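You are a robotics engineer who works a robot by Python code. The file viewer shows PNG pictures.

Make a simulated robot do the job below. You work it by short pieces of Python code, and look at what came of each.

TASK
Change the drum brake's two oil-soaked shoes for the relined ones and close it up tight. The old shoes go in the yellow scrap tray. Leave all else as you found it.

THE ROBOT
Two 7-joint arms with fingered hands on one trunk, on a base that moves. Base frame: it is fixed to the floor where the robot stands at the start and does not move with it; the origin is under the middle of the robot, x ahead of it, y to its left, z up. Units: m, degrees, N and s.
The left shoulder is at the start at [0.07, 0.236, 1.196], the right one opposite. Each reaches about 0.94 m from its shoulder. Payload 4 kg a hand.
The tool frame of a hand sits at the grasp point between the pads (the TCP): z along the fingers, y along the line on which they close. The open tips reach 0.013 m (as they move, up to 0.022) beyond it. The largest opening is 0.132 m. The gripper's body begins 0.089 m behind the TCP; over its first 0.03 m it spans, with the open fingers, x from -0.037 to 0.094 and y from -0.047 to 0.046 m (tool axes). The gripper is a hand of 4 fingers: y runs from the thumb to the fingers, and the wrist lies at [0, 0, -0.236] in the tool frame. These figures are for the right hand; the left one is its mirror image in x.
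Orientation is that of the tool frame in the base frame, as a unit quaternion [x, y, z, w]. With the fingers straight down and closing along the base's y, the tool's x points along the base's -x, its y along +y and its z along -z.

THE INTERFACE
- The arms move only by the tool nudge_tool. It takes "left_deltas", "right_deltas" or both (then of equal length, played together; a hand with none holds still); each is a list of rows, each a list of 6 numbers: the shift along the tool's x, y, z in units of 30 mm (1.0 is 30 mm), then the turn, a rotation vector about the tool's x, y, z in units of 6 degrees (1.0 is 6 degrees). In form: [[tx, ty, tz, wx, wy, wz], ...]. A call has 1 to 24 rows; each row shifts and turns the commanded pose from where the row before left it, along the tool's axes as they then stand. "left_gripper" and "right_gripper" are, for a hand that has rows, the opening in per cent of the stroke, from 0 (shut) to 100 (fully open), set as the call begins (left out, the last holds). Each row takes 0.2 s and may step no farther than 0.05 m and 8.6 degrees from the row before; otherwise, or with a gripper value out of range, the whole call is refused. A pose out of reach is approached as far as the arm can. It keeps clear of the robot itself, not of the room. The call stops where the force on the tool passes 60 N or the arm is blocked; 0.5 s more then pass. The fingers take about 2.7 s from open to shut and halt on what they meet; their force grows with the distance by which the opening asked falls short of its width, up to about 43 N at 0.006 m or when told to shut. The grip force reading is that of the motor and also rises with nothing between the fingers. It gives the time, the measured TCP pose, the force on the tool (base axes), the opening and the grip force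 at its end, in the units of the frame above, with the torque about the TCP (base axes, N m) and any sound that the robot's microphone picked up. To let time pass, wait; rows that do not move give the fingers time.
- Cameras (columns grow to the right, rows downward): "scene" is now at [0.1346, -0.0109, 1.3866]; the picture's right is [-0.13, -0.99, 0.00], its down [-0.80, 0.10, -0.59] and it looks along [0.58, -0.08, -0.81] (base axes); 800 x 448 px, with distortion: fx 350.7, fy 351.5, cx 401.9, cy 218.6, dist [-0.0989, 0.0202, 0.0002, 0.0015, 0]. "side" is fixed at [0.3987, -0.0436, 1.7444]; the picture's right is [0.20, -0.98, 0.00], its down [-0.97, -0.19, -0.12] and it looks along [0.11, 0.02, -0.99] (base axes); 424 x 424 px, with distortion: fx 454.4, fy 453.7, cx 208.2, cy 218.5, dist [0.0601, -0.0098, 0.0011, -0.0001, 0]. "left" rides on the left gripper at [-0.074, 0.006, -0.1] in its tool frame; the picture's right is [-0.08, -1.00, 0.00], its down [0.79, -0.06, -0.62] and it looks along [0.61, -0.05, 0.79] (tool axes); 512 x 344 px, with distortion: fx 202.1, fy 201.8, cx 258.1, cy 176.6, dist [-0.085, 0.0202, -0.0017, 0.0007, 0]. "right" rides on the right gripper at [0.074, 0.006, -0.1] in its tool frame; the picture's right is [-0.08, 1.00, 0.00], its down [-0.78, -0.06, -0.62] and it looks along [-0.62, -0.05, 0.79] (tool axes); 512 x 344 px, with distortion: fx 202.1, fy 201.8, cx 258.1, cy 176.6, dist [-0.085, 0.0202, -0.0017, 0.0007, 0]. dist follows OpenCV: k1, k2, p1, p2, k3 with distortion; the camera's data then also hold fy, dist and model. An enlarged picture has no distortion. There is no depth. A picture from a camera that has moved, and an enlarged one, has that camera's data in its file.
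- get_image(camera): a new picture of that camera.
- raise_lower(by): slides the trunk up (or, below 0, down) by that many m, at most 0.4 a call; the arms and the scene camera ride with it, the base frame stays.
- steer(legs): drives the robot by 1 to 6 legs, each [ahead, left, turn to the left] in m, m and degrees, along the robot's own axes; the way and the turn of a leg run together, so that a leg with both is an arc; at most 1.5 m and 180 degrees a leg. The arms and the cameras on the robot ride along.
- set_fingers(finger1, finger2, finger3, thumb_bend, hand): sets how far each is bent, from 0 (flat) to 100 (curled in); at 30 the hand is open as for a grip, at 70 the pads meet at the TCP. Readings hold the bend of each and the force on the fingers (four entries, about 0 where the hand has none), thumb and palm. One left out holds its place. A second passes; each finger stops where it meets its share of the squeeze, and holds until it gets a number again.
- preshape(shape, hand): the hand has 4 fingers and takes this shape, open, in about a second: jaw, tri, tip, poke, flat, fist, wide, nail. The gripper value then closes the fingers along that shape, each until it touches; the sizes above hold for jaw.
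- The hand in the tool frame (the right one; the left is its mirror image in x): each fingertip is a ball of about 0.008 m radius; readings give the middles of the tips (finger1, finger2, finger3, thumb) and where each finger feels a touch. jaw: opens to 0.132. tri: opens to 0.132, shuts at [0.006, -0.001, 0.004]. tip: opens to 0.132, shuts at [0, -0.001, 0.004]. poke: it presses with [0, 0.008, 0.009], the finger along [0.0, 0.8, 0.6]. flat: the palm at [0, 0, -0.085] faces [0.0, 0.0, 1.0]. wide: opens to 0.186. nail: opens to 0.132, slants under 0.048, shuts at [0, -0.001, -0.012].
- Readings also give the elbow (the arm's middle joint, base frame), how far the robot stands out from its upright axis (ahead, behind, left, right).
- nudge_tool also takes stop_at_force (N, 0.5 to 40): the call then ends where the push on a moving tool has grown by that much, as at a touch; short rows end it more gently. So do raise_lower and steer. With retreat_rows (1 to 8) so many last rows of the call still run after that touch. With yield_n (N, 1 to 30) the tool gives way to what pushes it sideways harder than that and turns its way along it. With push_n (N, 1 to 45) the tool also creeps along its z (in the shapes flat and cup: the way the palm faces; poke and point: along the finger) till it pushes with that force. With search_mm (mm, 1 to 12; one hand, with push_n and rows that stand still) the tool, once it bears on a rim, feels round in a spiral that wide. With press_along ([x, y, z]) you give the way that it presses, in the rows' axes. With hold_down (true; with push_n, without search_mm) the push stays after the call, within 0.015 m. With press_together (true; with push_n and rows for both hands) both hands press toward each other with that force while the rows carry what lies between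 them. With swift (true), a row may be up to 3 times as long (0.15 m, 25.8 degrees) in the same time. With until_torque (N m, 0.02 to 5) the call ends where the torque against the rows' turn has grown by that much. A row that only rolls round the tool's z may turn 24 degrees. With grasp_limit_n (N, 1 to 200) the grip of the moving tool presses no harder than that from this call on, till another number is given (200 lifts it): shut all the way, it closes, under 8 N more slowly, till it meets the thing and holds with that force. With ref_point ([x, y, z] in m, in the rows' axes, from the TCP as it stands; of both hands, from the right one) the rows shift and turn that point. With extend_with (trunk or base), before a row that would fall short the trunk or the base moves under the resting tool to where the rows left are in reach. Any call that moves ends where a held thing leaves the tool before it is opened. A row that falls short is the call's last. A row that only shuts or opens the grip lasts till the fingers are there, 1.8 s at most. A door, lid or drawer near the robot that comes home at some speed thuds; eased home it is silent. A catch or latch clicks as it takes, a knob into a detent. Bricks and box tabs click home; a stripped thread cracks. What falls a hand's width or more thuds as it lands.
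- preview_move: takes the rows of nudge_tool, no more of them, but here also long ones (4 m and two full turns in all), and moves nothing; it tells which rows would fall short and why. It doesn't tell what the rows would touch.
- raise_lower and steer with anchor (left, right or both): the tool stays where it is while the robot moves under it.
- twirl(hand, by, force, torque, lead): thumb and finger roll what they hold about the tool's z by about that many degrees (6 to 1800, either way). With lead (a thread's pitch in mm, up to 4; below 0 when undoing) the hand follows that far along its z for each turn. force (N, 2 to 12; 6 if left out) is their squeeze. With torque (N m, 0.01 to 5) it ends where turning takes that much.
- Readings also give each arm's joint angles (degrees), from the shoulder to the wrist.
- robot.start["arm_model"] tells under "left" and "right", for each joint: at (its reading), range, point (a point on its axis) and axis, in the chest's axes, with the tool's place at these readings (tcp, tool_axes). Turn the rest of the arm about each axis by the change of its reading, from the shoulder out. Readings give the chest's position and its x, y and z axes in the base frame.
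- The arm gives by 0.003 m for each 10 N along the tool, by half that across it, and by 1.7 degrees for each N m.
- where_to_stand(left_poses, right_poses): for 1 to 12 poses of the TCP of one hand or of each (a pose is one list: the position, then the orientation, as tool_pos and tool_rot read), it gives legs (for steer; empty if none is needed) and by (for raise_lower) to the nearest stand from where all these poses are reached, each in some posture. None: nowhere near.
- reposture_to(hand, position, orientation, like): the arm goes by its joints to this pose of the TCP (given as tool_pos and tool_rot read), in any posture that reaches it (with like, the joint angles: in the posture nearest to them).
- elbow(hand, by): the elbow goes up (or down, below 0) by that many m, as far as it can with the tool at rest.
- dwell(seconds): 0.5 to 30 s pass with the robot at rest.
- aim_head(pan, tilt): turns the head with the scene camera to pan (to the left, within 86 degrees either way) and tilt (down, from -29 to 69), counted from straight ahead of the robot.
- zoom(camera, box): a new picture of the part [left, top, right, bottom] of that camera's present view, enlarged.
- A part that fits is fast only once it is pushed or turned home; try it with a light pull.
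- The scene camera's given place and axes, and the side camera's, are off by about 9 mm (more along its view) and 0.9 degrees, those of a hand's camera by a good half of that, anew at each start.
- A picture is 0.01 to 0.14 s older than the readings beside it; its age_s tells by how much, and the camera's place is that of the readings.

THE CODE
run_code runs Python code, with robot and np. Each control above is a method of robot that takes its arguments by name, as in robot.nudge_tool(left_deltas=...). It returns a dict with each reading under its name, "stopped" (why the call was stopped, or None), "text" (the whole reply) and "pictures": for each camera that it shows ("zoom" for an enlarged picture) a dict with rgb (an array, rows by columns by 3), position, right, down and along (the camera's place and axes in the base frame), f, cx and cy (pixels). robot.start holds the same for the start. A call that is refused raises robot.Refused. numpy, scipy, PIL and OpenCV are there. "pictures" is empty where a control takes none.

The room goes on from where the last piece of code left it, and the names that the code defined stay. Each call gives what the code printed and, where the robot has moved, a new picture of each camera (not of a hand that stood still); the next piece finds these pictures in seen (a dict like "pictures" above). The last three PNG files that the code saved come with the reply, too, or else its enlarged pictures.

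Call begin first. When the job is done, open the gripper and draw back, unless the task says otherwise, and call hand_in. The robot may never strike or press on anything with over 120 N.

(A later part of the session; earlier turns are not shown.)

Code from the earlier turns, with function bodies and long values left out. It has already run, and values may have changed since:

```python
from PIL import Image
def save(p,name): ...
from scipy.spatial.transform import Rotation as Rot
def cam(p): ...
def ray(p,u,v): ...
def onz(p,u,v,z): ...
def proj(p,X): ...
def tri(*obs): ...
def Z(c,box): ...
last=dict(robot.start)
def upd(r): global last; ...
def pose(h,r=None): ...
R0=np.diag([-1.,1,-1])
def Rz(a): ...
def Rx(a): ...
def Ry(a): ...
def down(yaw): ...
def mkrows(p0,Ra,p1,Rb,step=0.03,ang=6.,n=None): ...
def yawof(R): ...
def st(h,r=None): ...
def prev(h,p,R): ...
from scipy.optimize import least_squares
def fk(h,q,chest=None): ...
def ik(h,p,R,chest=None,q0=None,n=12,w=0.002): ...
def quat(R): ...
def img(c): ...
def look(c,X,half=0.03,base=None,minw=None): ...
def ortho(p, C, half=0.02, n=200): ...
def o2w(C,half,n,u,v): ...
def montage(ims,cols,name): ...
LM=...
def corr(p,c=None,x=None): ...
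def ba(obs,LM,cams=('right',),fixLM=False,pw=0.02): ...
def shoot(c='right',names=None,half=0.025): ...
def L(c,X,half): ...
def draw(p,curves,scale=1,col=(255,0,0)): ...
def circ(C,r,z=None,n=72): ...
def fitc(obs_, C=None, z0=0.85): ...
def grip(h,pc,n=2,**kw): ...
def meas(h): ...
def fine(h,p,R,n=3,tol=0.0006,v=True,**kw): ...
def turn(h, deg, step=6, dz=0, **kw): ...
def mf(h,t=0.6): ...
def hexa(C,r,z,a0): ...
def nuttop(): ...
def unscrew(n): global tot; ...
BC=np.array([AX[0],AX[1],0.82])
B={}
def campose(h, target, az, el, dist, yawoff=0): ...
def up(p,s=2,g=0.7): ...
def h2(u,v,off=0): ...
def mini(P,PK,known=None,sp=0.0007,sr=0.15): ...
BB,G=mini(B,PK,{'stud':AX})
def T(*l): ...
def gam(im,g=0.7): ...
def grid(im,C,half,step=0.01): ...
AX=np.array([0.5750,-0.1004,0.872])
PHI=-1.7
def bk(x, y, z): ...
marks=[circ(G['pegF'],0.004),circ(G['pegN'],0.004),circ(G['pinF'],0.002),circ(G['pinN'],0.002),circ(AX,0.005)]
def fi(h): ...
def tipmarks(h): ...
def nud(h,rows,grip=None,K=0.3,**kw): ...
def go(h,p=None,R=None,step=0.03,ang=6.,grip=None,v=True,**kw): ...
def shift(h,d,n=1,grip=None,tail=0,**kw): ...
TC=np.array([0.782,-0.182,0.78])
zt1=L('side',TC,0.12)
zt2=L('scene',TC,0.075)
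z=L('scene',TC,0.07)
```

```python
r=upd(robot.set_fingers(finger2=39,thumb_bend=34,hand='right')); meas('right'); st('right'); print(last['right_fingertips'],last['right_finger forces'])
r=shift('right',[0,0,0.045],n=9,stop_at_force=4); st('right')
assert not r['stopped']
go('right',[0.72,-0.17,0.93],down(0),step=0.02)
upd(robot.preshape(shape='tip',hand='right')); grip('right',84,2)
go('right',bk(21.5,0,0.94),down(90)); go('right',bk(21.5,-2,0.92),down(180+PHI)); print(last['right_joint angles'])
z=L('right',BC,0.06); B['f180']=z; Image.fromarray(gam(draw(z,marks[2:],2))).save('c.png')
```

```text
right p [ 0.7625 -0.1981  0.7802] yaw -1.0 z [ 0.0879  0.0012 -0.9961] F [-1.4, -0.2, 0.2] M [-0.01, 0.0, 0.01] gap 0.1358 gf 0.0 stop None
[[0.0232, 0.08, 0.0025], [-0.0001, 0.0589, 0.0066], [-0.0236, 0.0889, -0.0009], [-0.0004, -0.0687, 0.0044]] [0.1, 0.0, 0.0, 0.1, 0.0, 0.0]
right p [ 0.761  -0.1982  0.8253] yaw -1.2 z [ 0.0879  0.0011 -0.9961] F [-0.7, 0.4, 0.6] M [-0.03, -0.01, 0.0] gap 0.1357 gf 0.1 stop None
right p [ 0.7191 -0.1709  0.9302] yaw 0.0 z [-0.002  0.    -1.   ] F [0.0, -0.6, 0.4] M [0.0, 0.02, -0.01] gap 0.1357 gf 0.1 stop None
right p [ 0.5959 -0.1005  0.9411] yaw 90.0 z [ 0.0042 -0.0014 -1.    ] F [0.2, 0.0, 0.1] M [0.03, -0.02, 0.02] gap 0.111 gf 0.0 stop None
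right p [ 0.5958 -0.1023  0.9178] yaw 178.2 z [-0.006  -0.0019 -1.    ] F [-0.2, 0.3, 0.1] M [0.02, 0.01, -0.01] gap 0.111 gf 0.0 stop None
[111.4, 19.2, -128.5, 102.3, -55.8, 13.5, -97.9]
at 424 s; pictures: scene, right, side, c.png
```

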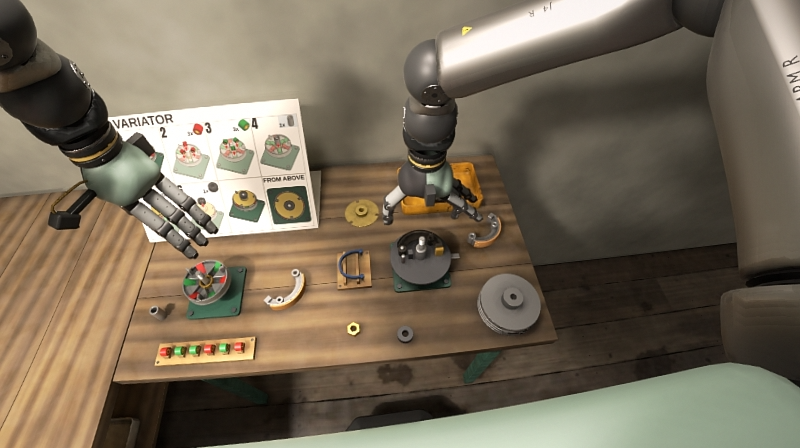

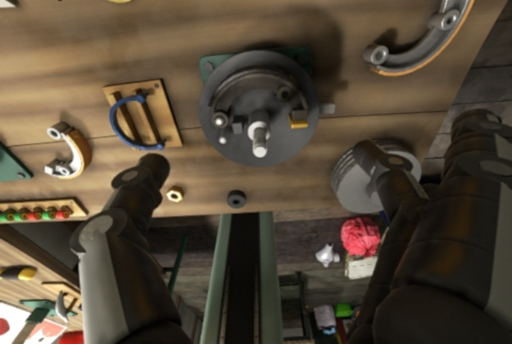

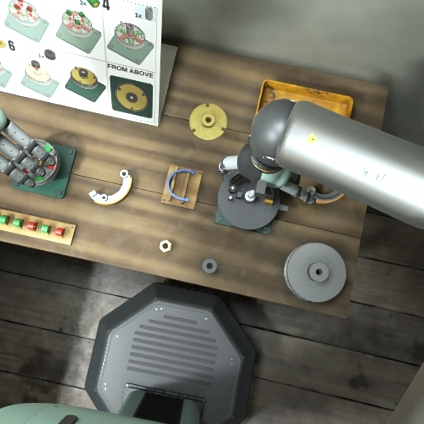

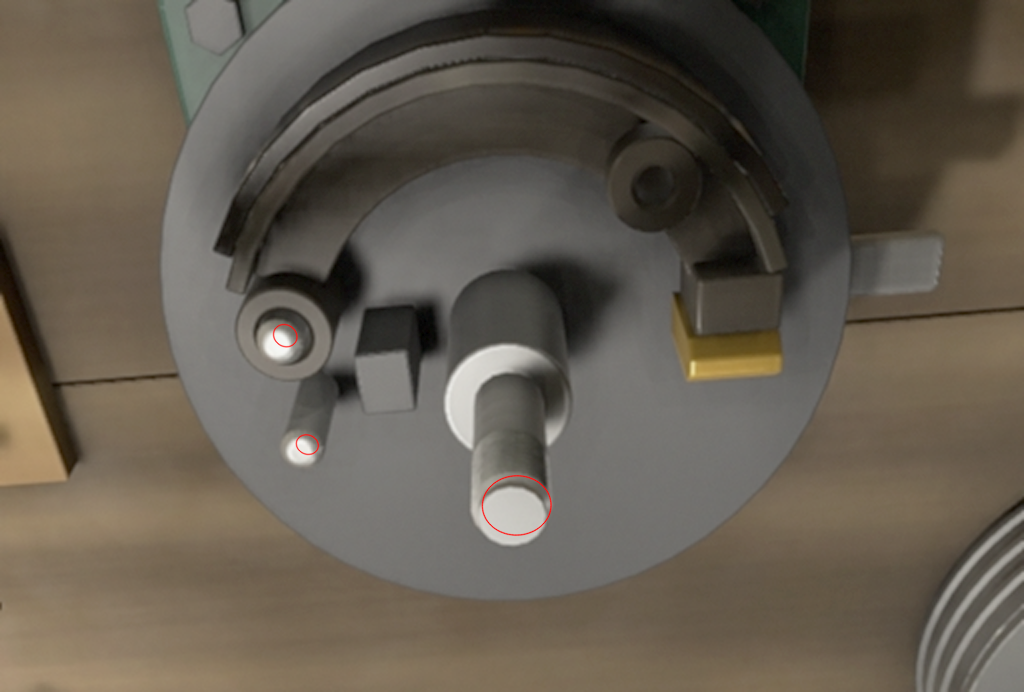

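```python
YF=180+PHI
go('right',bk(21.5,-1.5,0.85),down(YF),step=0.015)
go('right',bk(21.5,-1.5,0.835),down(YF),step=0.008)
r=go('right',bk(21.5,-1.5,0.8185),down(YF),step=0.003,stop_at_force=3)
assert not r['stopped']
grip('right',62,3,grasp_limit_n=15); meas('right'); st('right'); fi('right'); print(mf('right'))
z=L('right',bk(15,0,0.815),0.055);Image.fromarray(gam(draw(z,marks[2:]+tipmarks('right'),2))).save('a.png')
assert last['right_grip_force']>10
for i in range(3):
    r=shift('right',[0,0,0.011],n=6,stop_at_force=6); f=mf('right'); st('right'); print(f); fi('right')
    if r['stopped']: break
z=L('right',pose('right')[0],0.06);Image.fromarray(gam(draw(z,marks[2:],2))).save('b.png')
```

```text
right p [ 0.5967 -0.1032  0.8493] yaw 178.6 z [-0.    -0.002 -1.   ] F [0.2, -0.8, 0.0] M [0.02, 0.03, 0.0] gap 0.111 gf 0.1 stop None
right p [ 0.5977 -0.1028  0.8349] yaw 178.5 z [ 0.002  0.002 -1.   ] F [0.2, -0.4, 0.2] M [-0.02, 0.0, -0.01] gap 0.111 gf 0.1 stop None
right p [ 0.5952 -0.1007  0.8193] yaw 178.5 z [ 0.002  0.002 -1.   ] F [-0.6, 0.3, 0.1] M [0.02, 0.0, 0.02] gap 0.111 gf 0.0 stop None
right p [ 0.5948 -0.1014  0.8189] yaw 178.5 z [ 0.002 -0.    -1.   ] F [1.9, -2.4, -0.4] M [-0.12, 0.0, 0.03] gap 0.0951 gf 15.3 stop None
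  tips [[-0.0004, 0.0495, 0.0044], [0.0007, -0.0546, 0.0044]] ff [0.1, 15.4, 0.0, 0.0, 12.7, 0.0] touch [[-0.0012, 0.0458, 0.0051], [-0.0012, -0.0489, 0.0041]]
[ 2.73 -2.83  0.17]
right p [ 0.5965 -0.1023  0.8274] yaw 178.2 z [ 0.     0.002 -1.   ] F [1.9, -2.9, -1.1] M [-0.06, -0.02, 0.14] gap 0.0955 gf 14.9 stop None
[ 1.03 -2.59 -2.68]
  tips [[0.0002, 0.0499, 0.005], [0.0007, -0.0546, 0.0044]] ff [0.1, 16.0, 0.0, 0.0, 12.8, 0.0] touch [[-0.0005, 0.0457, 0.0049], [-0.0008, -0.0493, 0.0037]]
right p [ 0.5959 -0.1027  0.8392] yaw 178.2 z [ 0.     0.002 -1.   ] F [1.0, -3.3, -3.2] M [-0.03, -0.02, 0.11] gap 0.0955 gf 15.1 stop None
[ 1.76 -2.76 -2.71]
  tips [[0.0004, 0.0506, 0.0054], [0.0007, -0.0546, 0.0044]] ff [0.0, 16.3, 0.0, 0.0, 12.6, 0.0] touch [[-0.0017, 0.0456, 0.0048], [-0.0014, -0.0485, 0.0036]]
right p [ 0.5962 -0.1015  0.8507] yaw 178.1 z [-0.002 -0.002 -1.   ] F [-0.6, -0.3, 0.0] M [-0.06, -0.02, -0.02] gap 0.0951 gf 15.2 stop None
[ 0.39  0.27 -0.77]
  tips [[0.0007, 0.0499, 0.0052], [0.0007, -0.0546, 0.0044]] ff [0.0, 14.6, 0.0, 0.1, 13.9, 0.1] touch [[-0.0007, 0.0465, 0.0048], [-0.0012, -0.0489, 0.0038]]
at 437 s; pictures: scene, right, side, a.png, b.png
```

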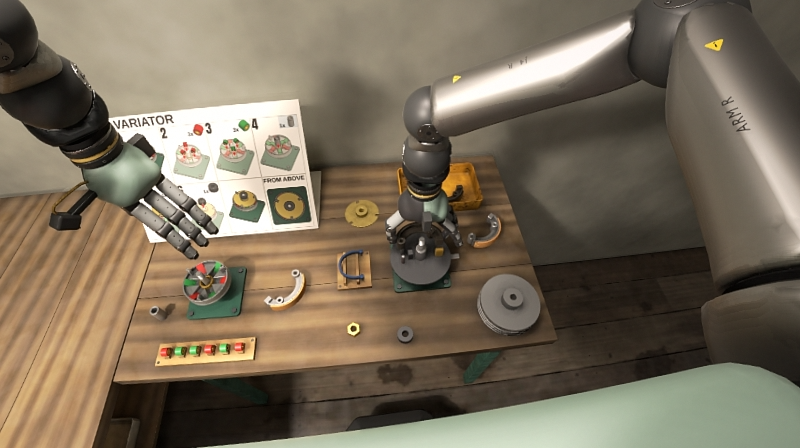

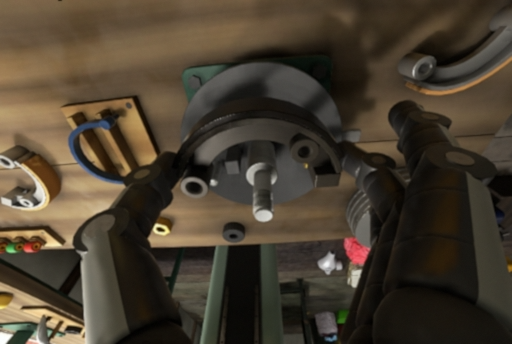

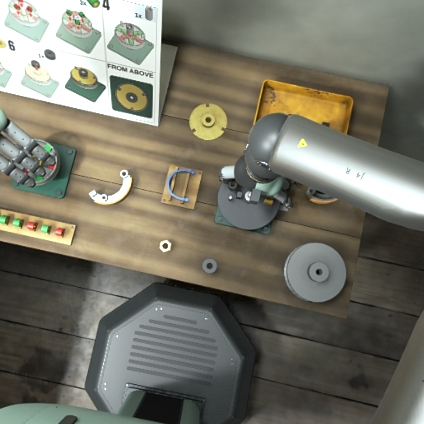

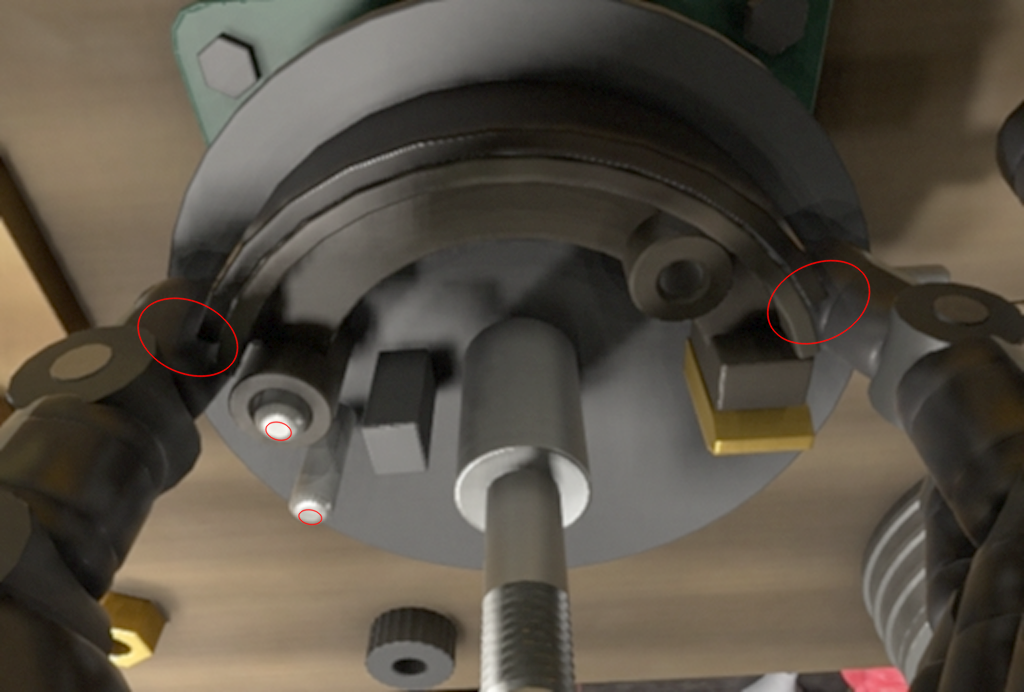

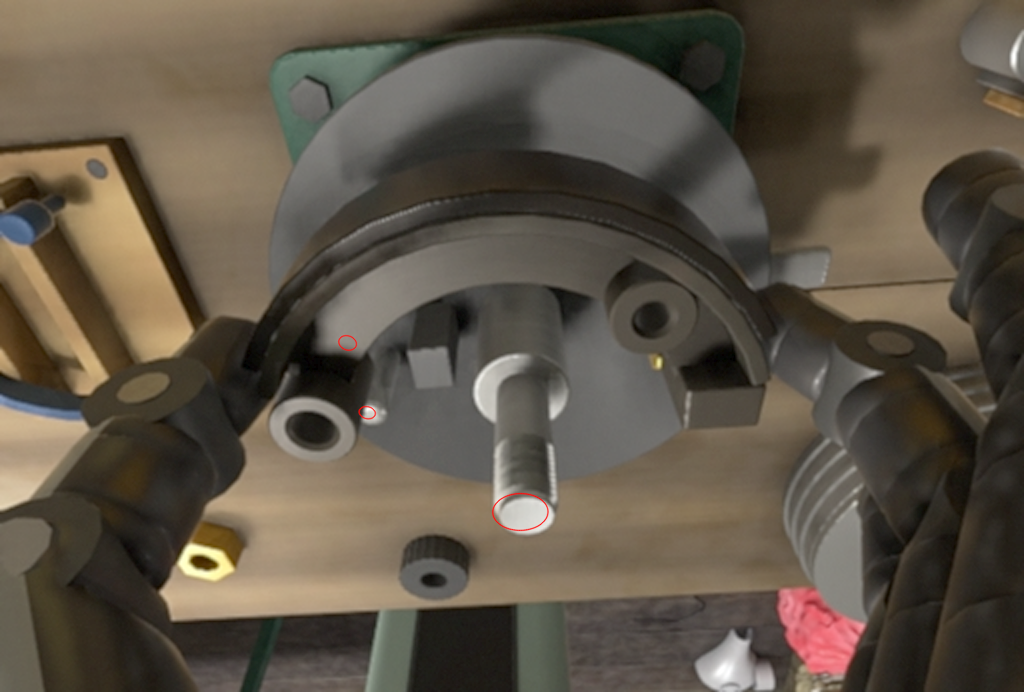

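```python
shift('right',[0.003,0,0.03],n=5); 
go('right',[0.62,-0.10,0.92],down(YF),step=0.015)
zt=L('side',TC,0.11)
print(last['right_bend'],last['right_fingertips'])
RT=Ry(-10)@down(179)
print(prev('right',[0.797,-0.175,0.78],RT)[:400])
go('right',[0.797,-0.175,0.88],RT,step=0.015)
go('right',[0.797,-0.175,0.83],RT,step=0.01)
z=L('scene',TC,0.07);save(z,'b.png')
z=L('right',pose('right')[0],0.12);Image.fromarray(gam(draw(z,[],2))).save('a.png')
```

```text
right p [ 0.6193 -0.0991  0.9196] yaw 178.4 z [-0.002  0.    -1.   ] F [0.0, -0.4, -0.4] M [0.02, -0.01, 0.01] gap 0.0951 gf 15.2 stop None
[26.0, 44.0, 26.0, 39.0] [[0.0232, 0.0783, 0.0029], [0.0007, 0.0499, 0.0052], [-0.023, 0.0778, 0.0036], [0.0007, -0.0546, 0.0044]]
every row is in reach
right fingertips at the last pose, as now bent (base frame): [[0.82, -0.254, 0.781], [0.798, -0.226, 0.775], [0.774, -0.253, 0.772], [0.799, -0.121, 0.776]]
right p [ 0.7977 -0.1758  0.8792] yaw 178.9 z [ 0.1714 -0.0037 -0.9852] F [-0.5, 1.1, -1.1] M [0.0, -0.01, -0.03] gap 0.095 gf 15.1 stop None
right p [ 0.7958 -0.1758  0.8304] yaw 179.4 z [ 0.1812  0.0051 -0.9834] F [0.8, 0.4, -0.7] M [0.01, 0.0, 0.0] gap 0.095 gf 15.1 stop None
at 445 s; pictures: scene, right, side, b.png, a.png
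```

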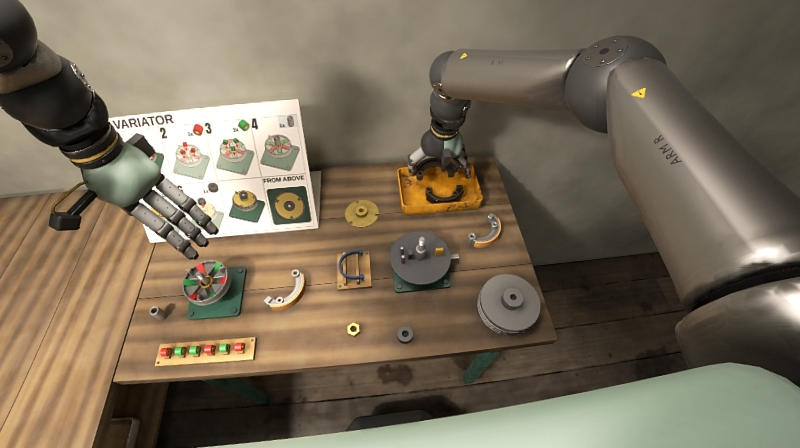

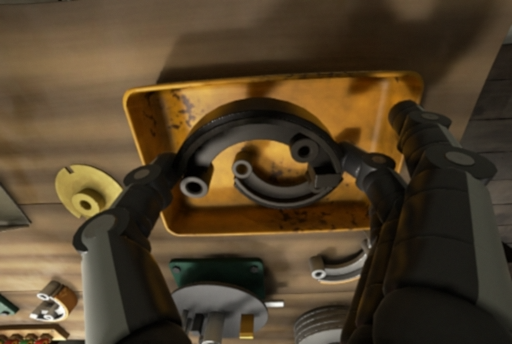

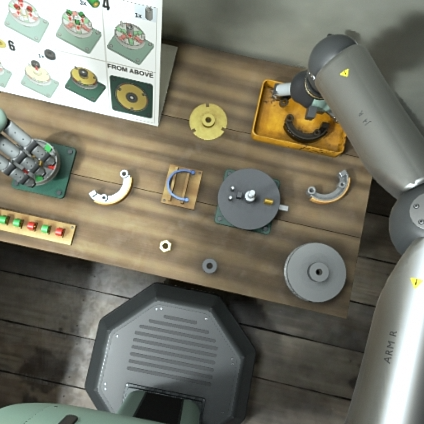

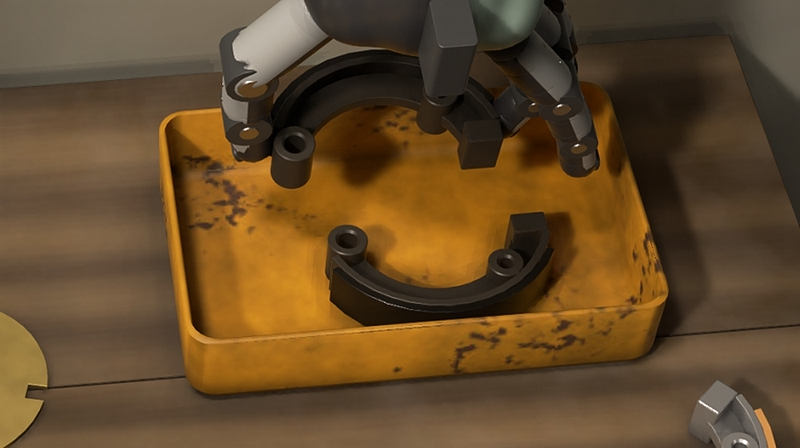

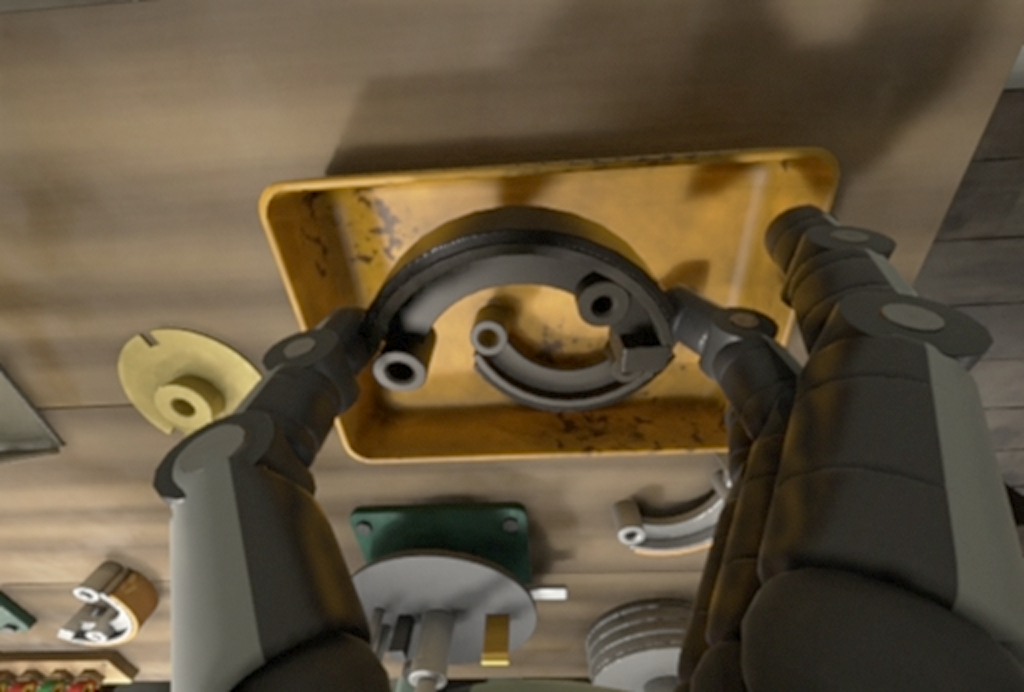

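```python
zz=L('scene',TC,0.07); print([onz(zz,u,v,0.785) for u,v in [(512,214),(548,213),(347,241)]])
RT=Ry(-7)@down(179)
go('right',[0.7975,-0.183,0.815],RT,step=0.005)
r=shift('right',[0,0,-0.042],n=18,stop_at_force=2.5); st('right'); fi('right'); print(mf('right'),last['right_finger forces'],last['right_bend'])
z=L('scene',TC,0.07);save(z,'b.png')
```

```text
[array([ 0.7779, -0.2311,  0.785 ]), array([ 0.7765, -0.2467,  0.785 ]), array([ 0.7722, -0.1576,  0.785 ])]
right p [ 0.7978 -0.1833  0.8159] yaw 178.8 z [ 0.1198  0.0008 -0.9928] F [0.4, 0.0, -0.2] M [-0.02, -0.01, -0.02] gap 0.095 gf 14.3 stop None
right p [ 0.7974 -0.1832  0.7811] yaw 178.8 z [ 0.1198 -0.0012 -0.9928] F [0.8, 0.6, 0.3] M [-0.02, 0.02, 0.04] gap 0.0946 gf 14.7 stop stopped in row 17 (right hand): the force on the tool changed by as much as was asked; the commanded pose now lies on the row's line, as far along as the tool got
  tips [[0.0007, 0.0499, 0.0052], [0.0004, -0.0559, 0.0032]] ff [0.0, 15.8, 0.0, 0.0, 14.2, 0.1] touch [[-0.0009, 0.0449, 0.0047], [-0.0011, -0.0488, 0.0041]]
[-0.09  0.05  0.16] [0.0, 15.7, 0.1, 0.0, 14.3, 0.0] [26.0, 45.0, 26.0, 39.0]
at 451 s; pictures: scene, right, side, b.png
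```

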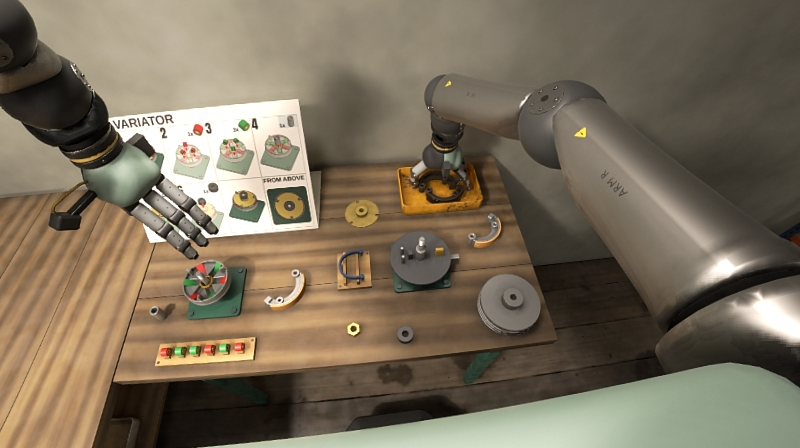

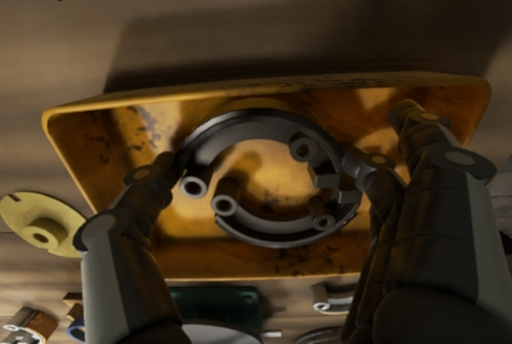

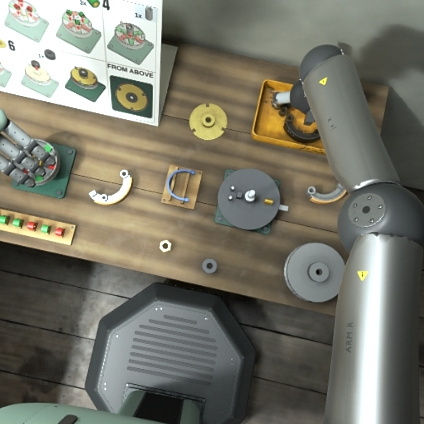

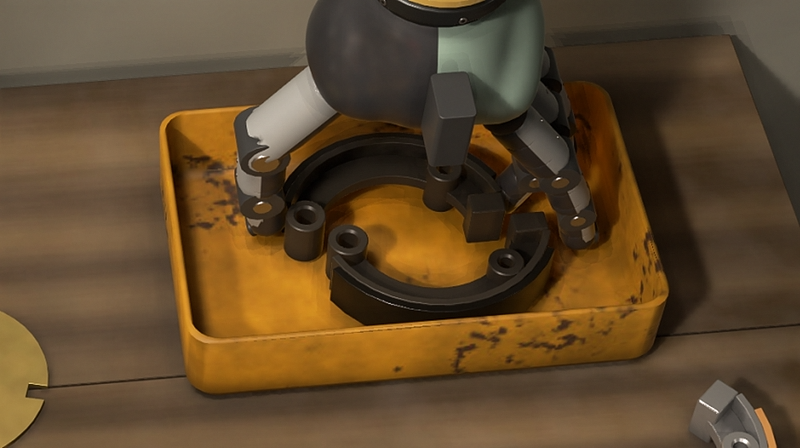

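```python
r=upd(robot.set_fingers(finger2=39,thumb_bend=34,hand='right')); meas('right'); print(last['right_fingertips'],last['right_finger forces'])
r=shift('right',[0,0,0.045],n=9,stop_at_force=4); st('right')
assert not r['stopped']
go('right',[0.70,-0.22,0.93],down(150),step=0.02)
upd(robot.preshape(shape='tip',hand='right')); grip('right',86,2)
def b2(X): return (Rz(-PHI)@(np.array(X)-AX))[:2]*1000
for k in G: print(k,b2(G[k]))
def shoeframe(eye,boss,s):
    # s=-1: near shoe, +1: far shoe. returns origin (brake axis of this shoe) and angle of the brake frame
    e=np.array([s*10.45,38.65])*1e-3;b=np.array([s*30.6,-25.9])*1e-3
    d=np.array(boss[:2])-np.array(eye[:2]);m=b-e
    a=np.degrees(np.arctan2(d[1],d[0])-np.arctan2(m[1],m[0])); a=(a+180)%360-180
    o=(np.array(eye[:2])+np.array(boss[:2]))/2-Rz(a)[:2,:2]@(e+b)/2
    print('len',np.linalg.norm(d),np.linalg.norm(m),'angle',a)
    return o,a
def sk(fr,x,y,z):
    v=Rz(fr[1])[:2,:2]@np.array([x,y])*1e-3+fr[0]; return np.array([v[0],v[1],z])
def shoemodel(s):
    def arc(r,a0,a1,z): 
        t=np.radians(np.linspace(a0,a1,40)); return np.stack([s*r*np.sin(t),r*np.cos(t),np.full_like(t,z)],1)
    e=np.array([s*.01045,.03865,0]);b=np.array([s*.0306,-.0259,0])
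    return [circ(e,0.0082),circ(e,0.0052),circ(b,0.0075),circ(b,0.004),arc(0.054,28,152,-0.001),arc(0.0505,22,162,0),arc(0.0475,22,162,0)]
def place(cs,o,R): return [c@R.T+o for c in cs]
FR=shoeframe(LM['eyeR'],LM['bossR'],-1)
go('right',sk(FR,-21.5,2,0.90),down(FR[1])); go('right',sk(FR,-21.5,2,0.83),down(FR[1]),step=0.015)
z=L('right',sk(FR,-21.5,0,0.78),0.05); ZR1=z
Image.fromarray(gam(draw(z,place(shoemodel(-1),sk(FR,0,0,0.7812),Rz(FR[1])),2),0.8)).save('a.png')
```

```text
[[0.0232, 0.0783, 0.0029], [0.0001, 0.0589, 0.0051], [-0.023, 0.0778, 0.0036], [-0.0002, -0.067, 0.005]] [0.0, 0.3, 0.1, 0.1, 0.1, 0.0]
right p [ 0.7972 -0.1818  0.8254] yaw 178.8 z [ 0.1198  0.0008 -0.9928] F [-0.2, 0.5, 0.5] M [-0.03, -0.02, 0.01] gap 0.1339 gf 0.0 stop None
right p [ 0.6993 -0.2216  0.9302] yaw 150.0 z [ 0.0019 -0.0005 -1.    ] F [-0.1, -0.2, 0.6] M [-0.04, -0.01, 0.02] gap 0.1335 gf 0.1 stop None
pegF [ 30.6845 -26.1157]
pegN [-30.6853 -26.0905]
pinF [10.1834 38.512 ]
pinN [-10.7064  38.5299]
stud [-0.0125 -0.0503]
len 0.0674428393561612 0.06762192691723595 angle 39.605235047575036
right p [ 0.6377 -0.2662  0.8985] yaw 40.0 z [-0.0007  0.0019 -1.    ] F [0.1, 0.3, -0.3] M [-0.02, -0.01, -0.01] gap 0.1133 gf 0.1 stop None
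right p [ 0.6372 -0.2667  0.8295] yaw 39.6 z [ 0.0044 -0.0005 -1.    ] F [-0.6, 0.4, -0.7] M [0.01, 0.02, 0.01] gap 0.1133 gf 0.2 stop None
at 466 s; pictures: scene, right, side, a.png
```

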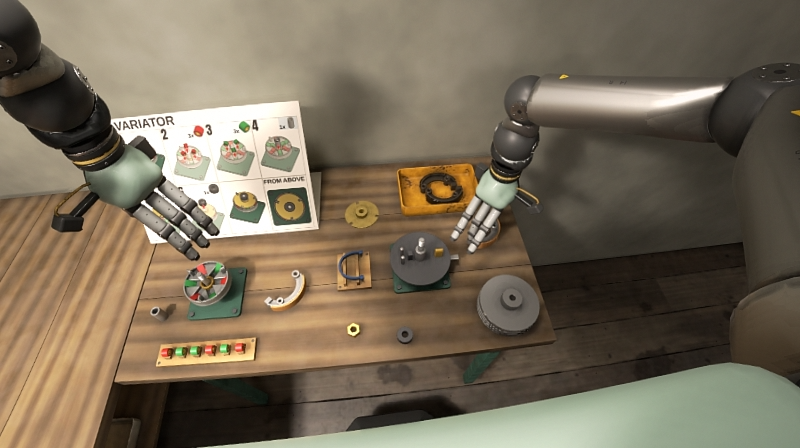

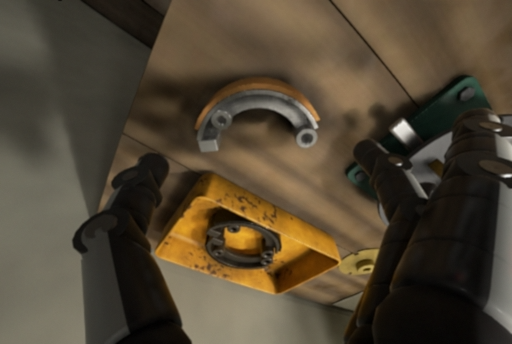

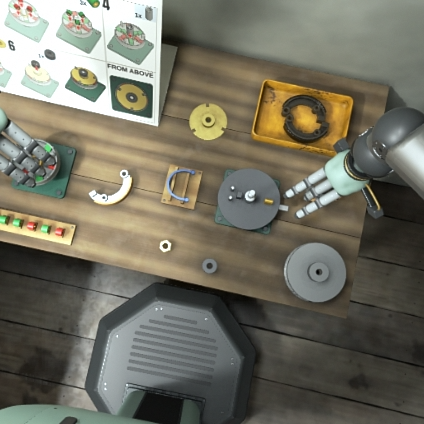

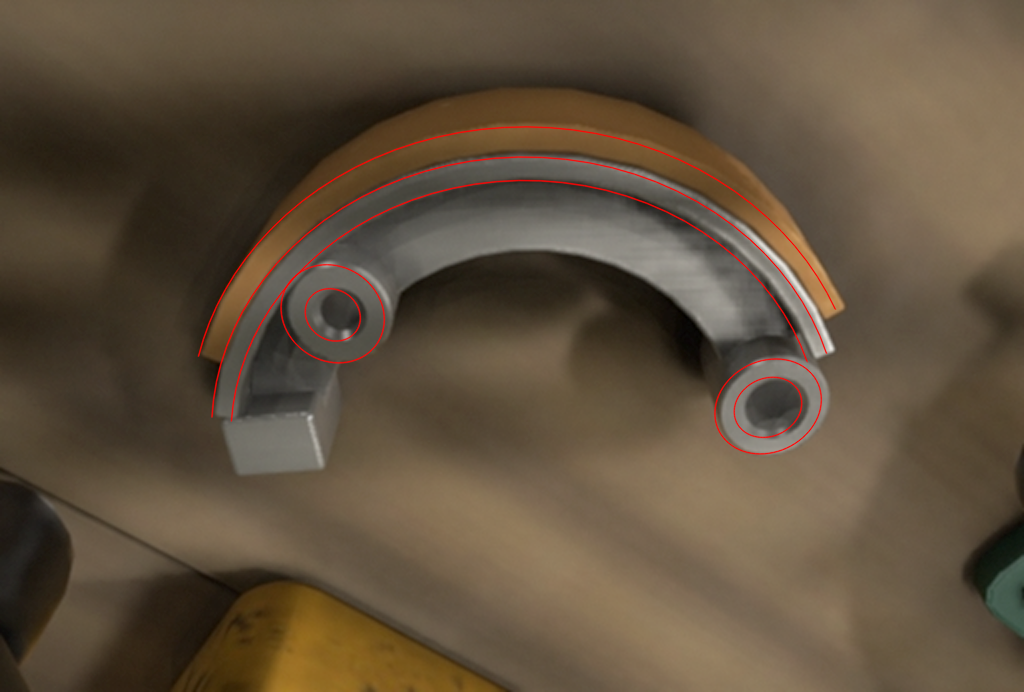

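```python
grip('right',96,2); print(last['right_fingertips'])
RG=down(FR[1])
go('right',sk(FR,-21.5,-6.5,0.82),RG,step=0.005)
r=go('right',sk(FR,-21.5,-6.5,0.7765),RG,step=0.004,stop_at_force=3); print(last['right_finger forces'])
assert not r['stopped']
grip('right',90,2)
r=go('right',sk(FR,-21.5,2.5,0.7765),RG,step=0.003,stop_at_force=3); print(last['right_finger forces'])
z=L('right',sk(FR,-21.5,0,0.78),0.055)
Image.fromarray(gam(draw(z,place(shoemodel(-1),sk(FR,0,0,0.7812),Rz(FR[1]))+tipmarks('right'),2),0.8)).save('a.png')
z=L('scene',sk(FR,-21.5,50,0.78),0.05); save(z,'b.png')
```

```text
[[0.023, 0.1032, -0.012], [0.0001, 0.0708, 0.0065], [-0.0227, 0.1013, -0.0112], [0.0003, -0.0733, 0.0037]]
right p [ 0.6441 -0.2743  0.82  ] yaw 39.6 z [ 0.0044 -0.0005 -1.    ] F [1.1, 0.7, 0.4] M [-0.03, -0.01, 0.04] gap 0.1275 gf 0.1 stop None
right p [ 0.6448 -0.2745  0.7761] yaw 39.6 z [-0.0031 -0.0032 -1.    ] F [-0.2, 0.2, -1.0] M [0.01, 0.02, -0.01] gap 0.1275 gf 0.1 stop None
[0.1, 0.0, 0.1, 0.0, 0.0, 0.0]
right p [ 0.638  -0.2675  0.7756] yaw 39.5 z [-0.0034  0.0094 -0.9999] F [0.2, -0.5, 0.2] M [0.0, 0.0, 0.0] gap 0.1183 gf 0.2 stop None
[0.0, 0.1, 0.0, 0.0, 0.0, 0.1]
at 474 s; pictures: scene, right, side, a.png, b.png
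```

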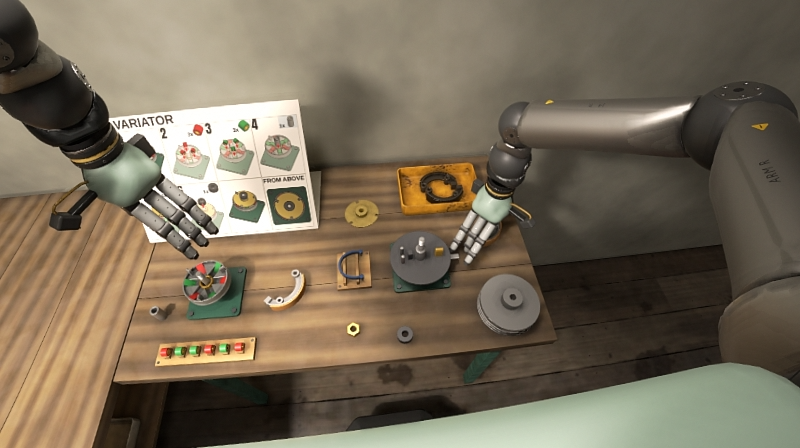

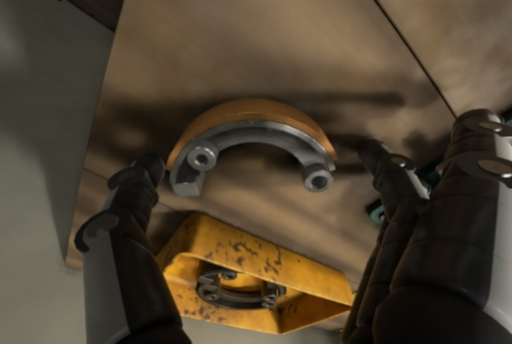

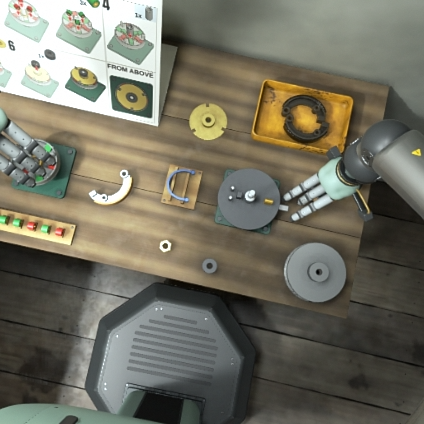

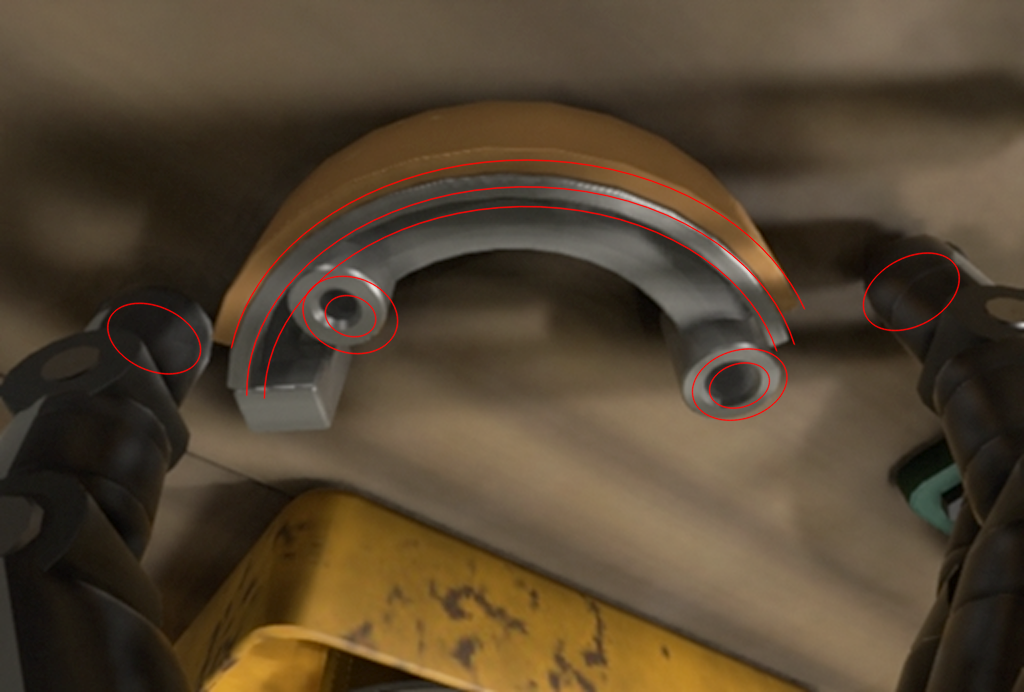

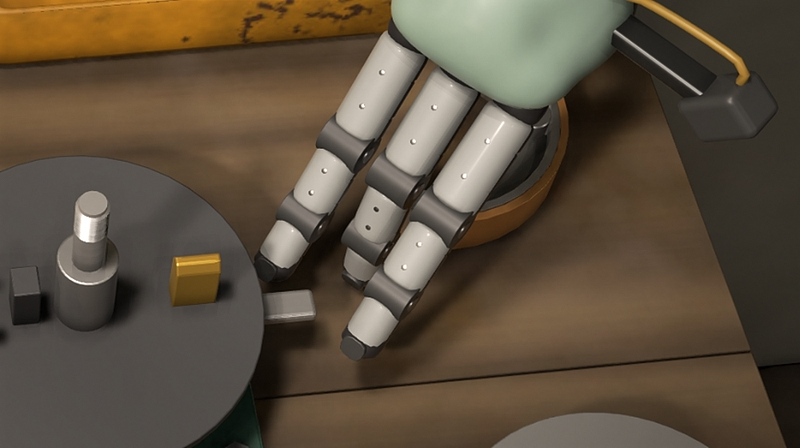

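```python
grip('right',62,3,grasp_limit_n=18); meas('right'); st('right'); fi('right'); print(mf('right'),last['right_fingertips'])
assert last['right_grip_force']>10
r=shift('right',[0.002,-0.002,0.045],n=12,stop_at_force=5); st('right'); fi('right')
assert not r['stopped']
shift('right',[0,0,0.09],n=8)
def toolpic(h,half=0.055,c=(0,0,0.005)):
    # zoom with the camera's place given in the tool frame
    meas(h); p,R=pose(h); z=L(h,p+R@np.array(c),half); p,R=pose(h)
    q=dict(z); q['position']=R.T@(z['position']-p)
    for k in('right','down','along'): q[k]=R.T@z[k]
    return q,z
q,z=toolpic('right'); print(q['position'],q['along'])
Rt=R0.T
Image.fromarray(gam(draw(q,place(shoemodel(-1),Rt@np.array([0.0215,-0.002,0.005]),Rt),2),0.8)).save('a.png')
```

```text
right p [ 0.638  -0.2676  0.7754] yaw 39.5 z [-0.0034  0.0094 -0.9999] F [0.2, 0.7, 0.5] M [0.04, -0.01, 0.01] gap 0.092 gf 17.9 stop None
  tips [[-0.0001, 0.0494, 0.0045], [0.0006, -0.0566, 0.004]] ff [0.0, 16.9, 0.0, 0.1, 16.8, 0.1] touch [[-0.0009, 0.0441, 0.0049], [-0.0013, -0.0515, 0.0039]]
[0.03 0.23 0.04] [[0.0226, 0.0782, 0.0038], [-0.0001, 0.0494, 0.0045], [-0.0238, 0.0778, 0.0039], [0.0006, -0.0566, 0.004]]
right p [ 0.6389 -0.2677  0.8208] yaw 39.5 z [-0.0015  0.0101 -0.9999] F [0.7, 1.0, -0.9] M [0.03, 0.0, 0.04] gap 0.0932 gf 18.0 stop None
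  tips [[-0.0001, 0.0494, 0.0045], [0.0006, -0.0566, 0.004]] ff [0.0, 16.6, 0.1, 0.0, 16.8, 0.0] touch [[-0.0011, 0.044, 0.0045], [-0.0011, -0.051, 0.0042]]
[ 0.0654  0.004  -0.0955] [-0.6176 -0.0438  0.7853]
at 482 s; pictures: scene, right, side, a.png
```

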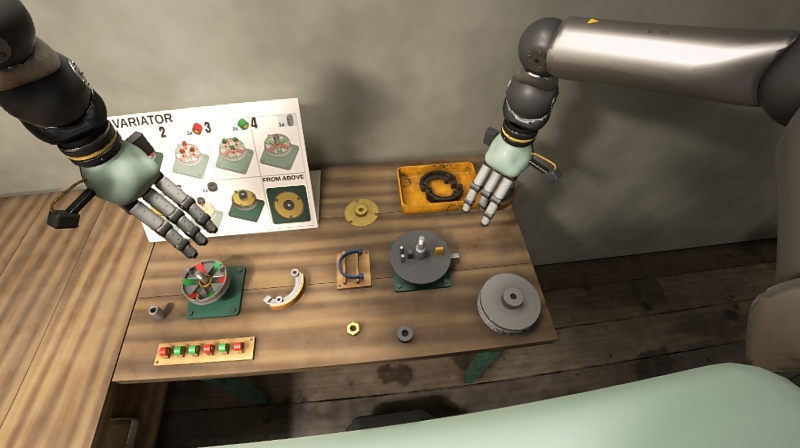

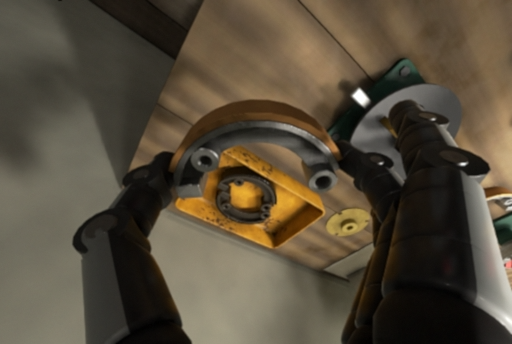

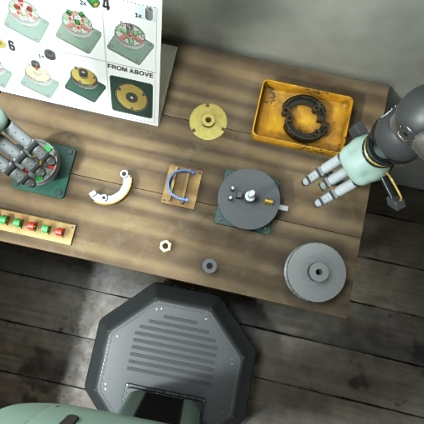

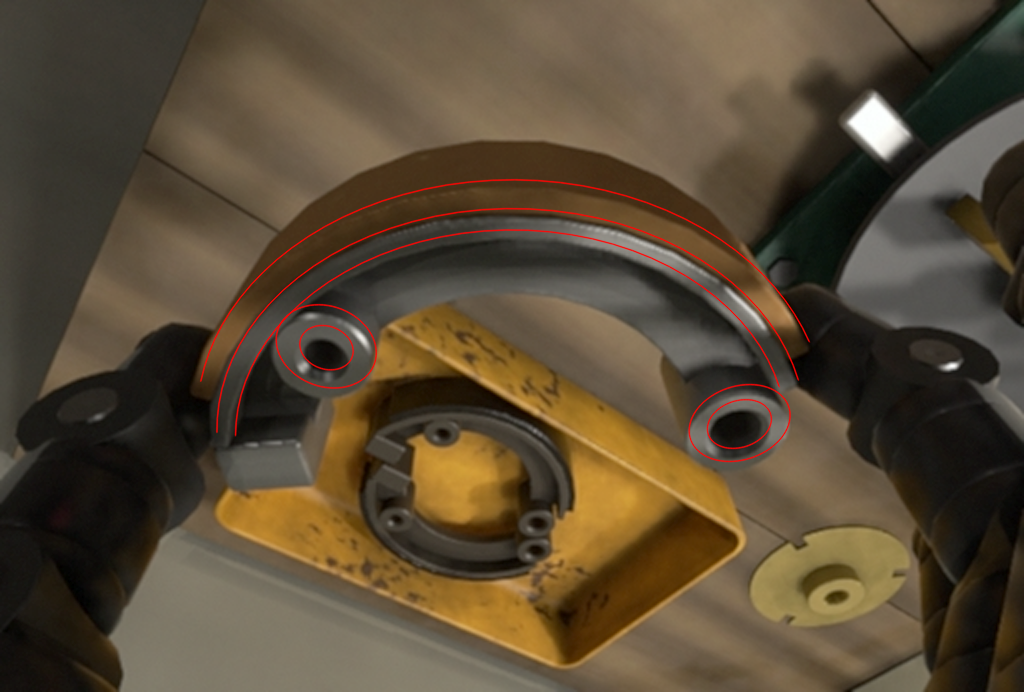

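```python
from scipy.ndimage import map_coordinates,gaussian_filter
def edgefit(p,model,x0,sig,search=(10,6,4,3),g=0.6):
    im=(np.asarray(p['rgb'],float)/255.)**g
    im=np.stack([gaussian_filter(im[...,c],0.8) for c in range(3)],-1)
    x=np.array(x0,float); sig=np.array(sig,float); H,W=im.shape[:2]
    for s in search:
        cs=model(x); P=[];N=[]
        for c in cs:
            uv=proj(p,c);t=np.gradient(uv,axis=0);t/=np.linalg.norm(t,axis=1)[:,None]+1e-9
            P.append(uv);N.append(np.stack([-t[:,1],t[:,0]],1))
        P=np.concatenate(P);N=np.concatenate(N)
        o=np.arange(-s-1,s+1.01,0.25)
        Q=P[:,None]+o[None,:,None]*N[:,None]
        V=np.stack([map_coordinates(im[...,c],[Q[...,1],Q[...,0]],order=1,mode='nearest') for c in range(3)],-1)
        Gm=np.linalg.norm(V[:,8:]-V[:,:-8],axis=2);oo=o[4:-4]
        k=np.argmax(Gm*np.exp(-0.5*(oo/(0.8*s))**2),1);gm=Gm[np.arange(len(k)),k]
        w=np.clip(gm/0.06,0,1)*(gm>0.015)*(P[:,0]>2)*(P[:,0]<W-3)*(P[:,1]>2)*(P[:,1]<H-3)
        Tg=P+oo[k][:,None]*N
        def f(y):
            uv=np.concatenate([proj(p,c) for c in model(y*sig)])
            return np.r_[w*((uv-Tg)*N).sum(1),2*(y-np.array(x0)/sig)]
        r=least_squares(f,x/sig,loss='cauchy',f_scale=max(0.7,s/4));x=r.x*sig
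    e=np.abs(r.fun[:len(w)][w>0.5]); print('edgefit median px %.2f, inliers %.2f'%(np.median(e),(e<1).mean()))
    return x
def rv(a): return Rot.from_rotvec(np.radians(a)).as_matrix()
def fitshoe(q,s,Rb,o0,show='a.png'):
    # Rb: nominal rotation shoe->tool, o0: nominal place of the shoe's axis (top plane) in the tool frame
    mod=lambda x: place(shoemodel(s),o0+x[:3],rv(x[3:])@Rb)
    x=edgefit(q,mod,np.zeros(6),[.002,.002,.002,1,2,2],search=(6,5,4,3,3))
    print('shoe fit',x[:3]*1000,x[3:])
    if show: Image.fromarray(gam(draw(q,mod(x),2),0.8)).save(show)
    return o0+x[:3],rv(x[3:])@Rb
oS,RS=fitshoe(q,-1,Rt,Rt@np.array([0.0225,-0.0022,0.005]))
print('eye in tool',oS+RS@np.array([-.01045,.03865,0]),'boss',oS+RS@np.array([-.0306,-.0259,0]))
go('right',[0.58,-0.16,0.92],down(15),step=0.02)
go('right',bk(-22.5,2,0.90),down(PHI),step=0.015)
go('right',bk(-22.5,2,0.86),down(PHI),step=0.01)
q,z=toolpic('right',0.06,(-0.005,0,0.015))
def brakemodel():
    return [circ(AX,0.0047),circ(AX,0.0106,0.8355),circ(AX,0.0655,0.8015),circ(G['pinF'],0.002),circ(G['pinN'],0.002)]
Image.fromarray(gam(draw(z,brakemodel(),2),0.8)).save('b.png')
```

```text
edgefit median px 0.47, inliers 0.79
shoe fit [ 0.5064 -0.3913 -2.3366] [ 1.3074 -0.7386  0.7696]
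eye in tool [-0.0121  0.0362 -0.0063] boss [ 0.009  -0.0281 -0.0075]
right p [ 0.5798 -0.1595  0.9214] yaw 15.3 z [ 0.0042 -0.0015 -1.    ] F [1.0, -0.1, 0.0] M [0.03, 0.01, -0.03] gap 0.0932 gf 17.5 stop None
right p [ 0.5533 -0.0989  0.8998] yaw -1.5 z [-0.004  -0.0019 -1.    ] F [0.1, -1.2, -0.1] M [0.05, -0.02, 0.0] gap 0.0932 gf 17.4 stop None
right p [ 0.5528 -0.0985  0.8586] yaw -1.9 z [ 0.004  -0.0021 -1.    ] F [0.0, -0.4, -0.7] M [0.0, -0.03, 0.0] gap 0.0932 gf 18.3 stop None
at 487 s; pictures: scene, right, side, a.png, b.png
```

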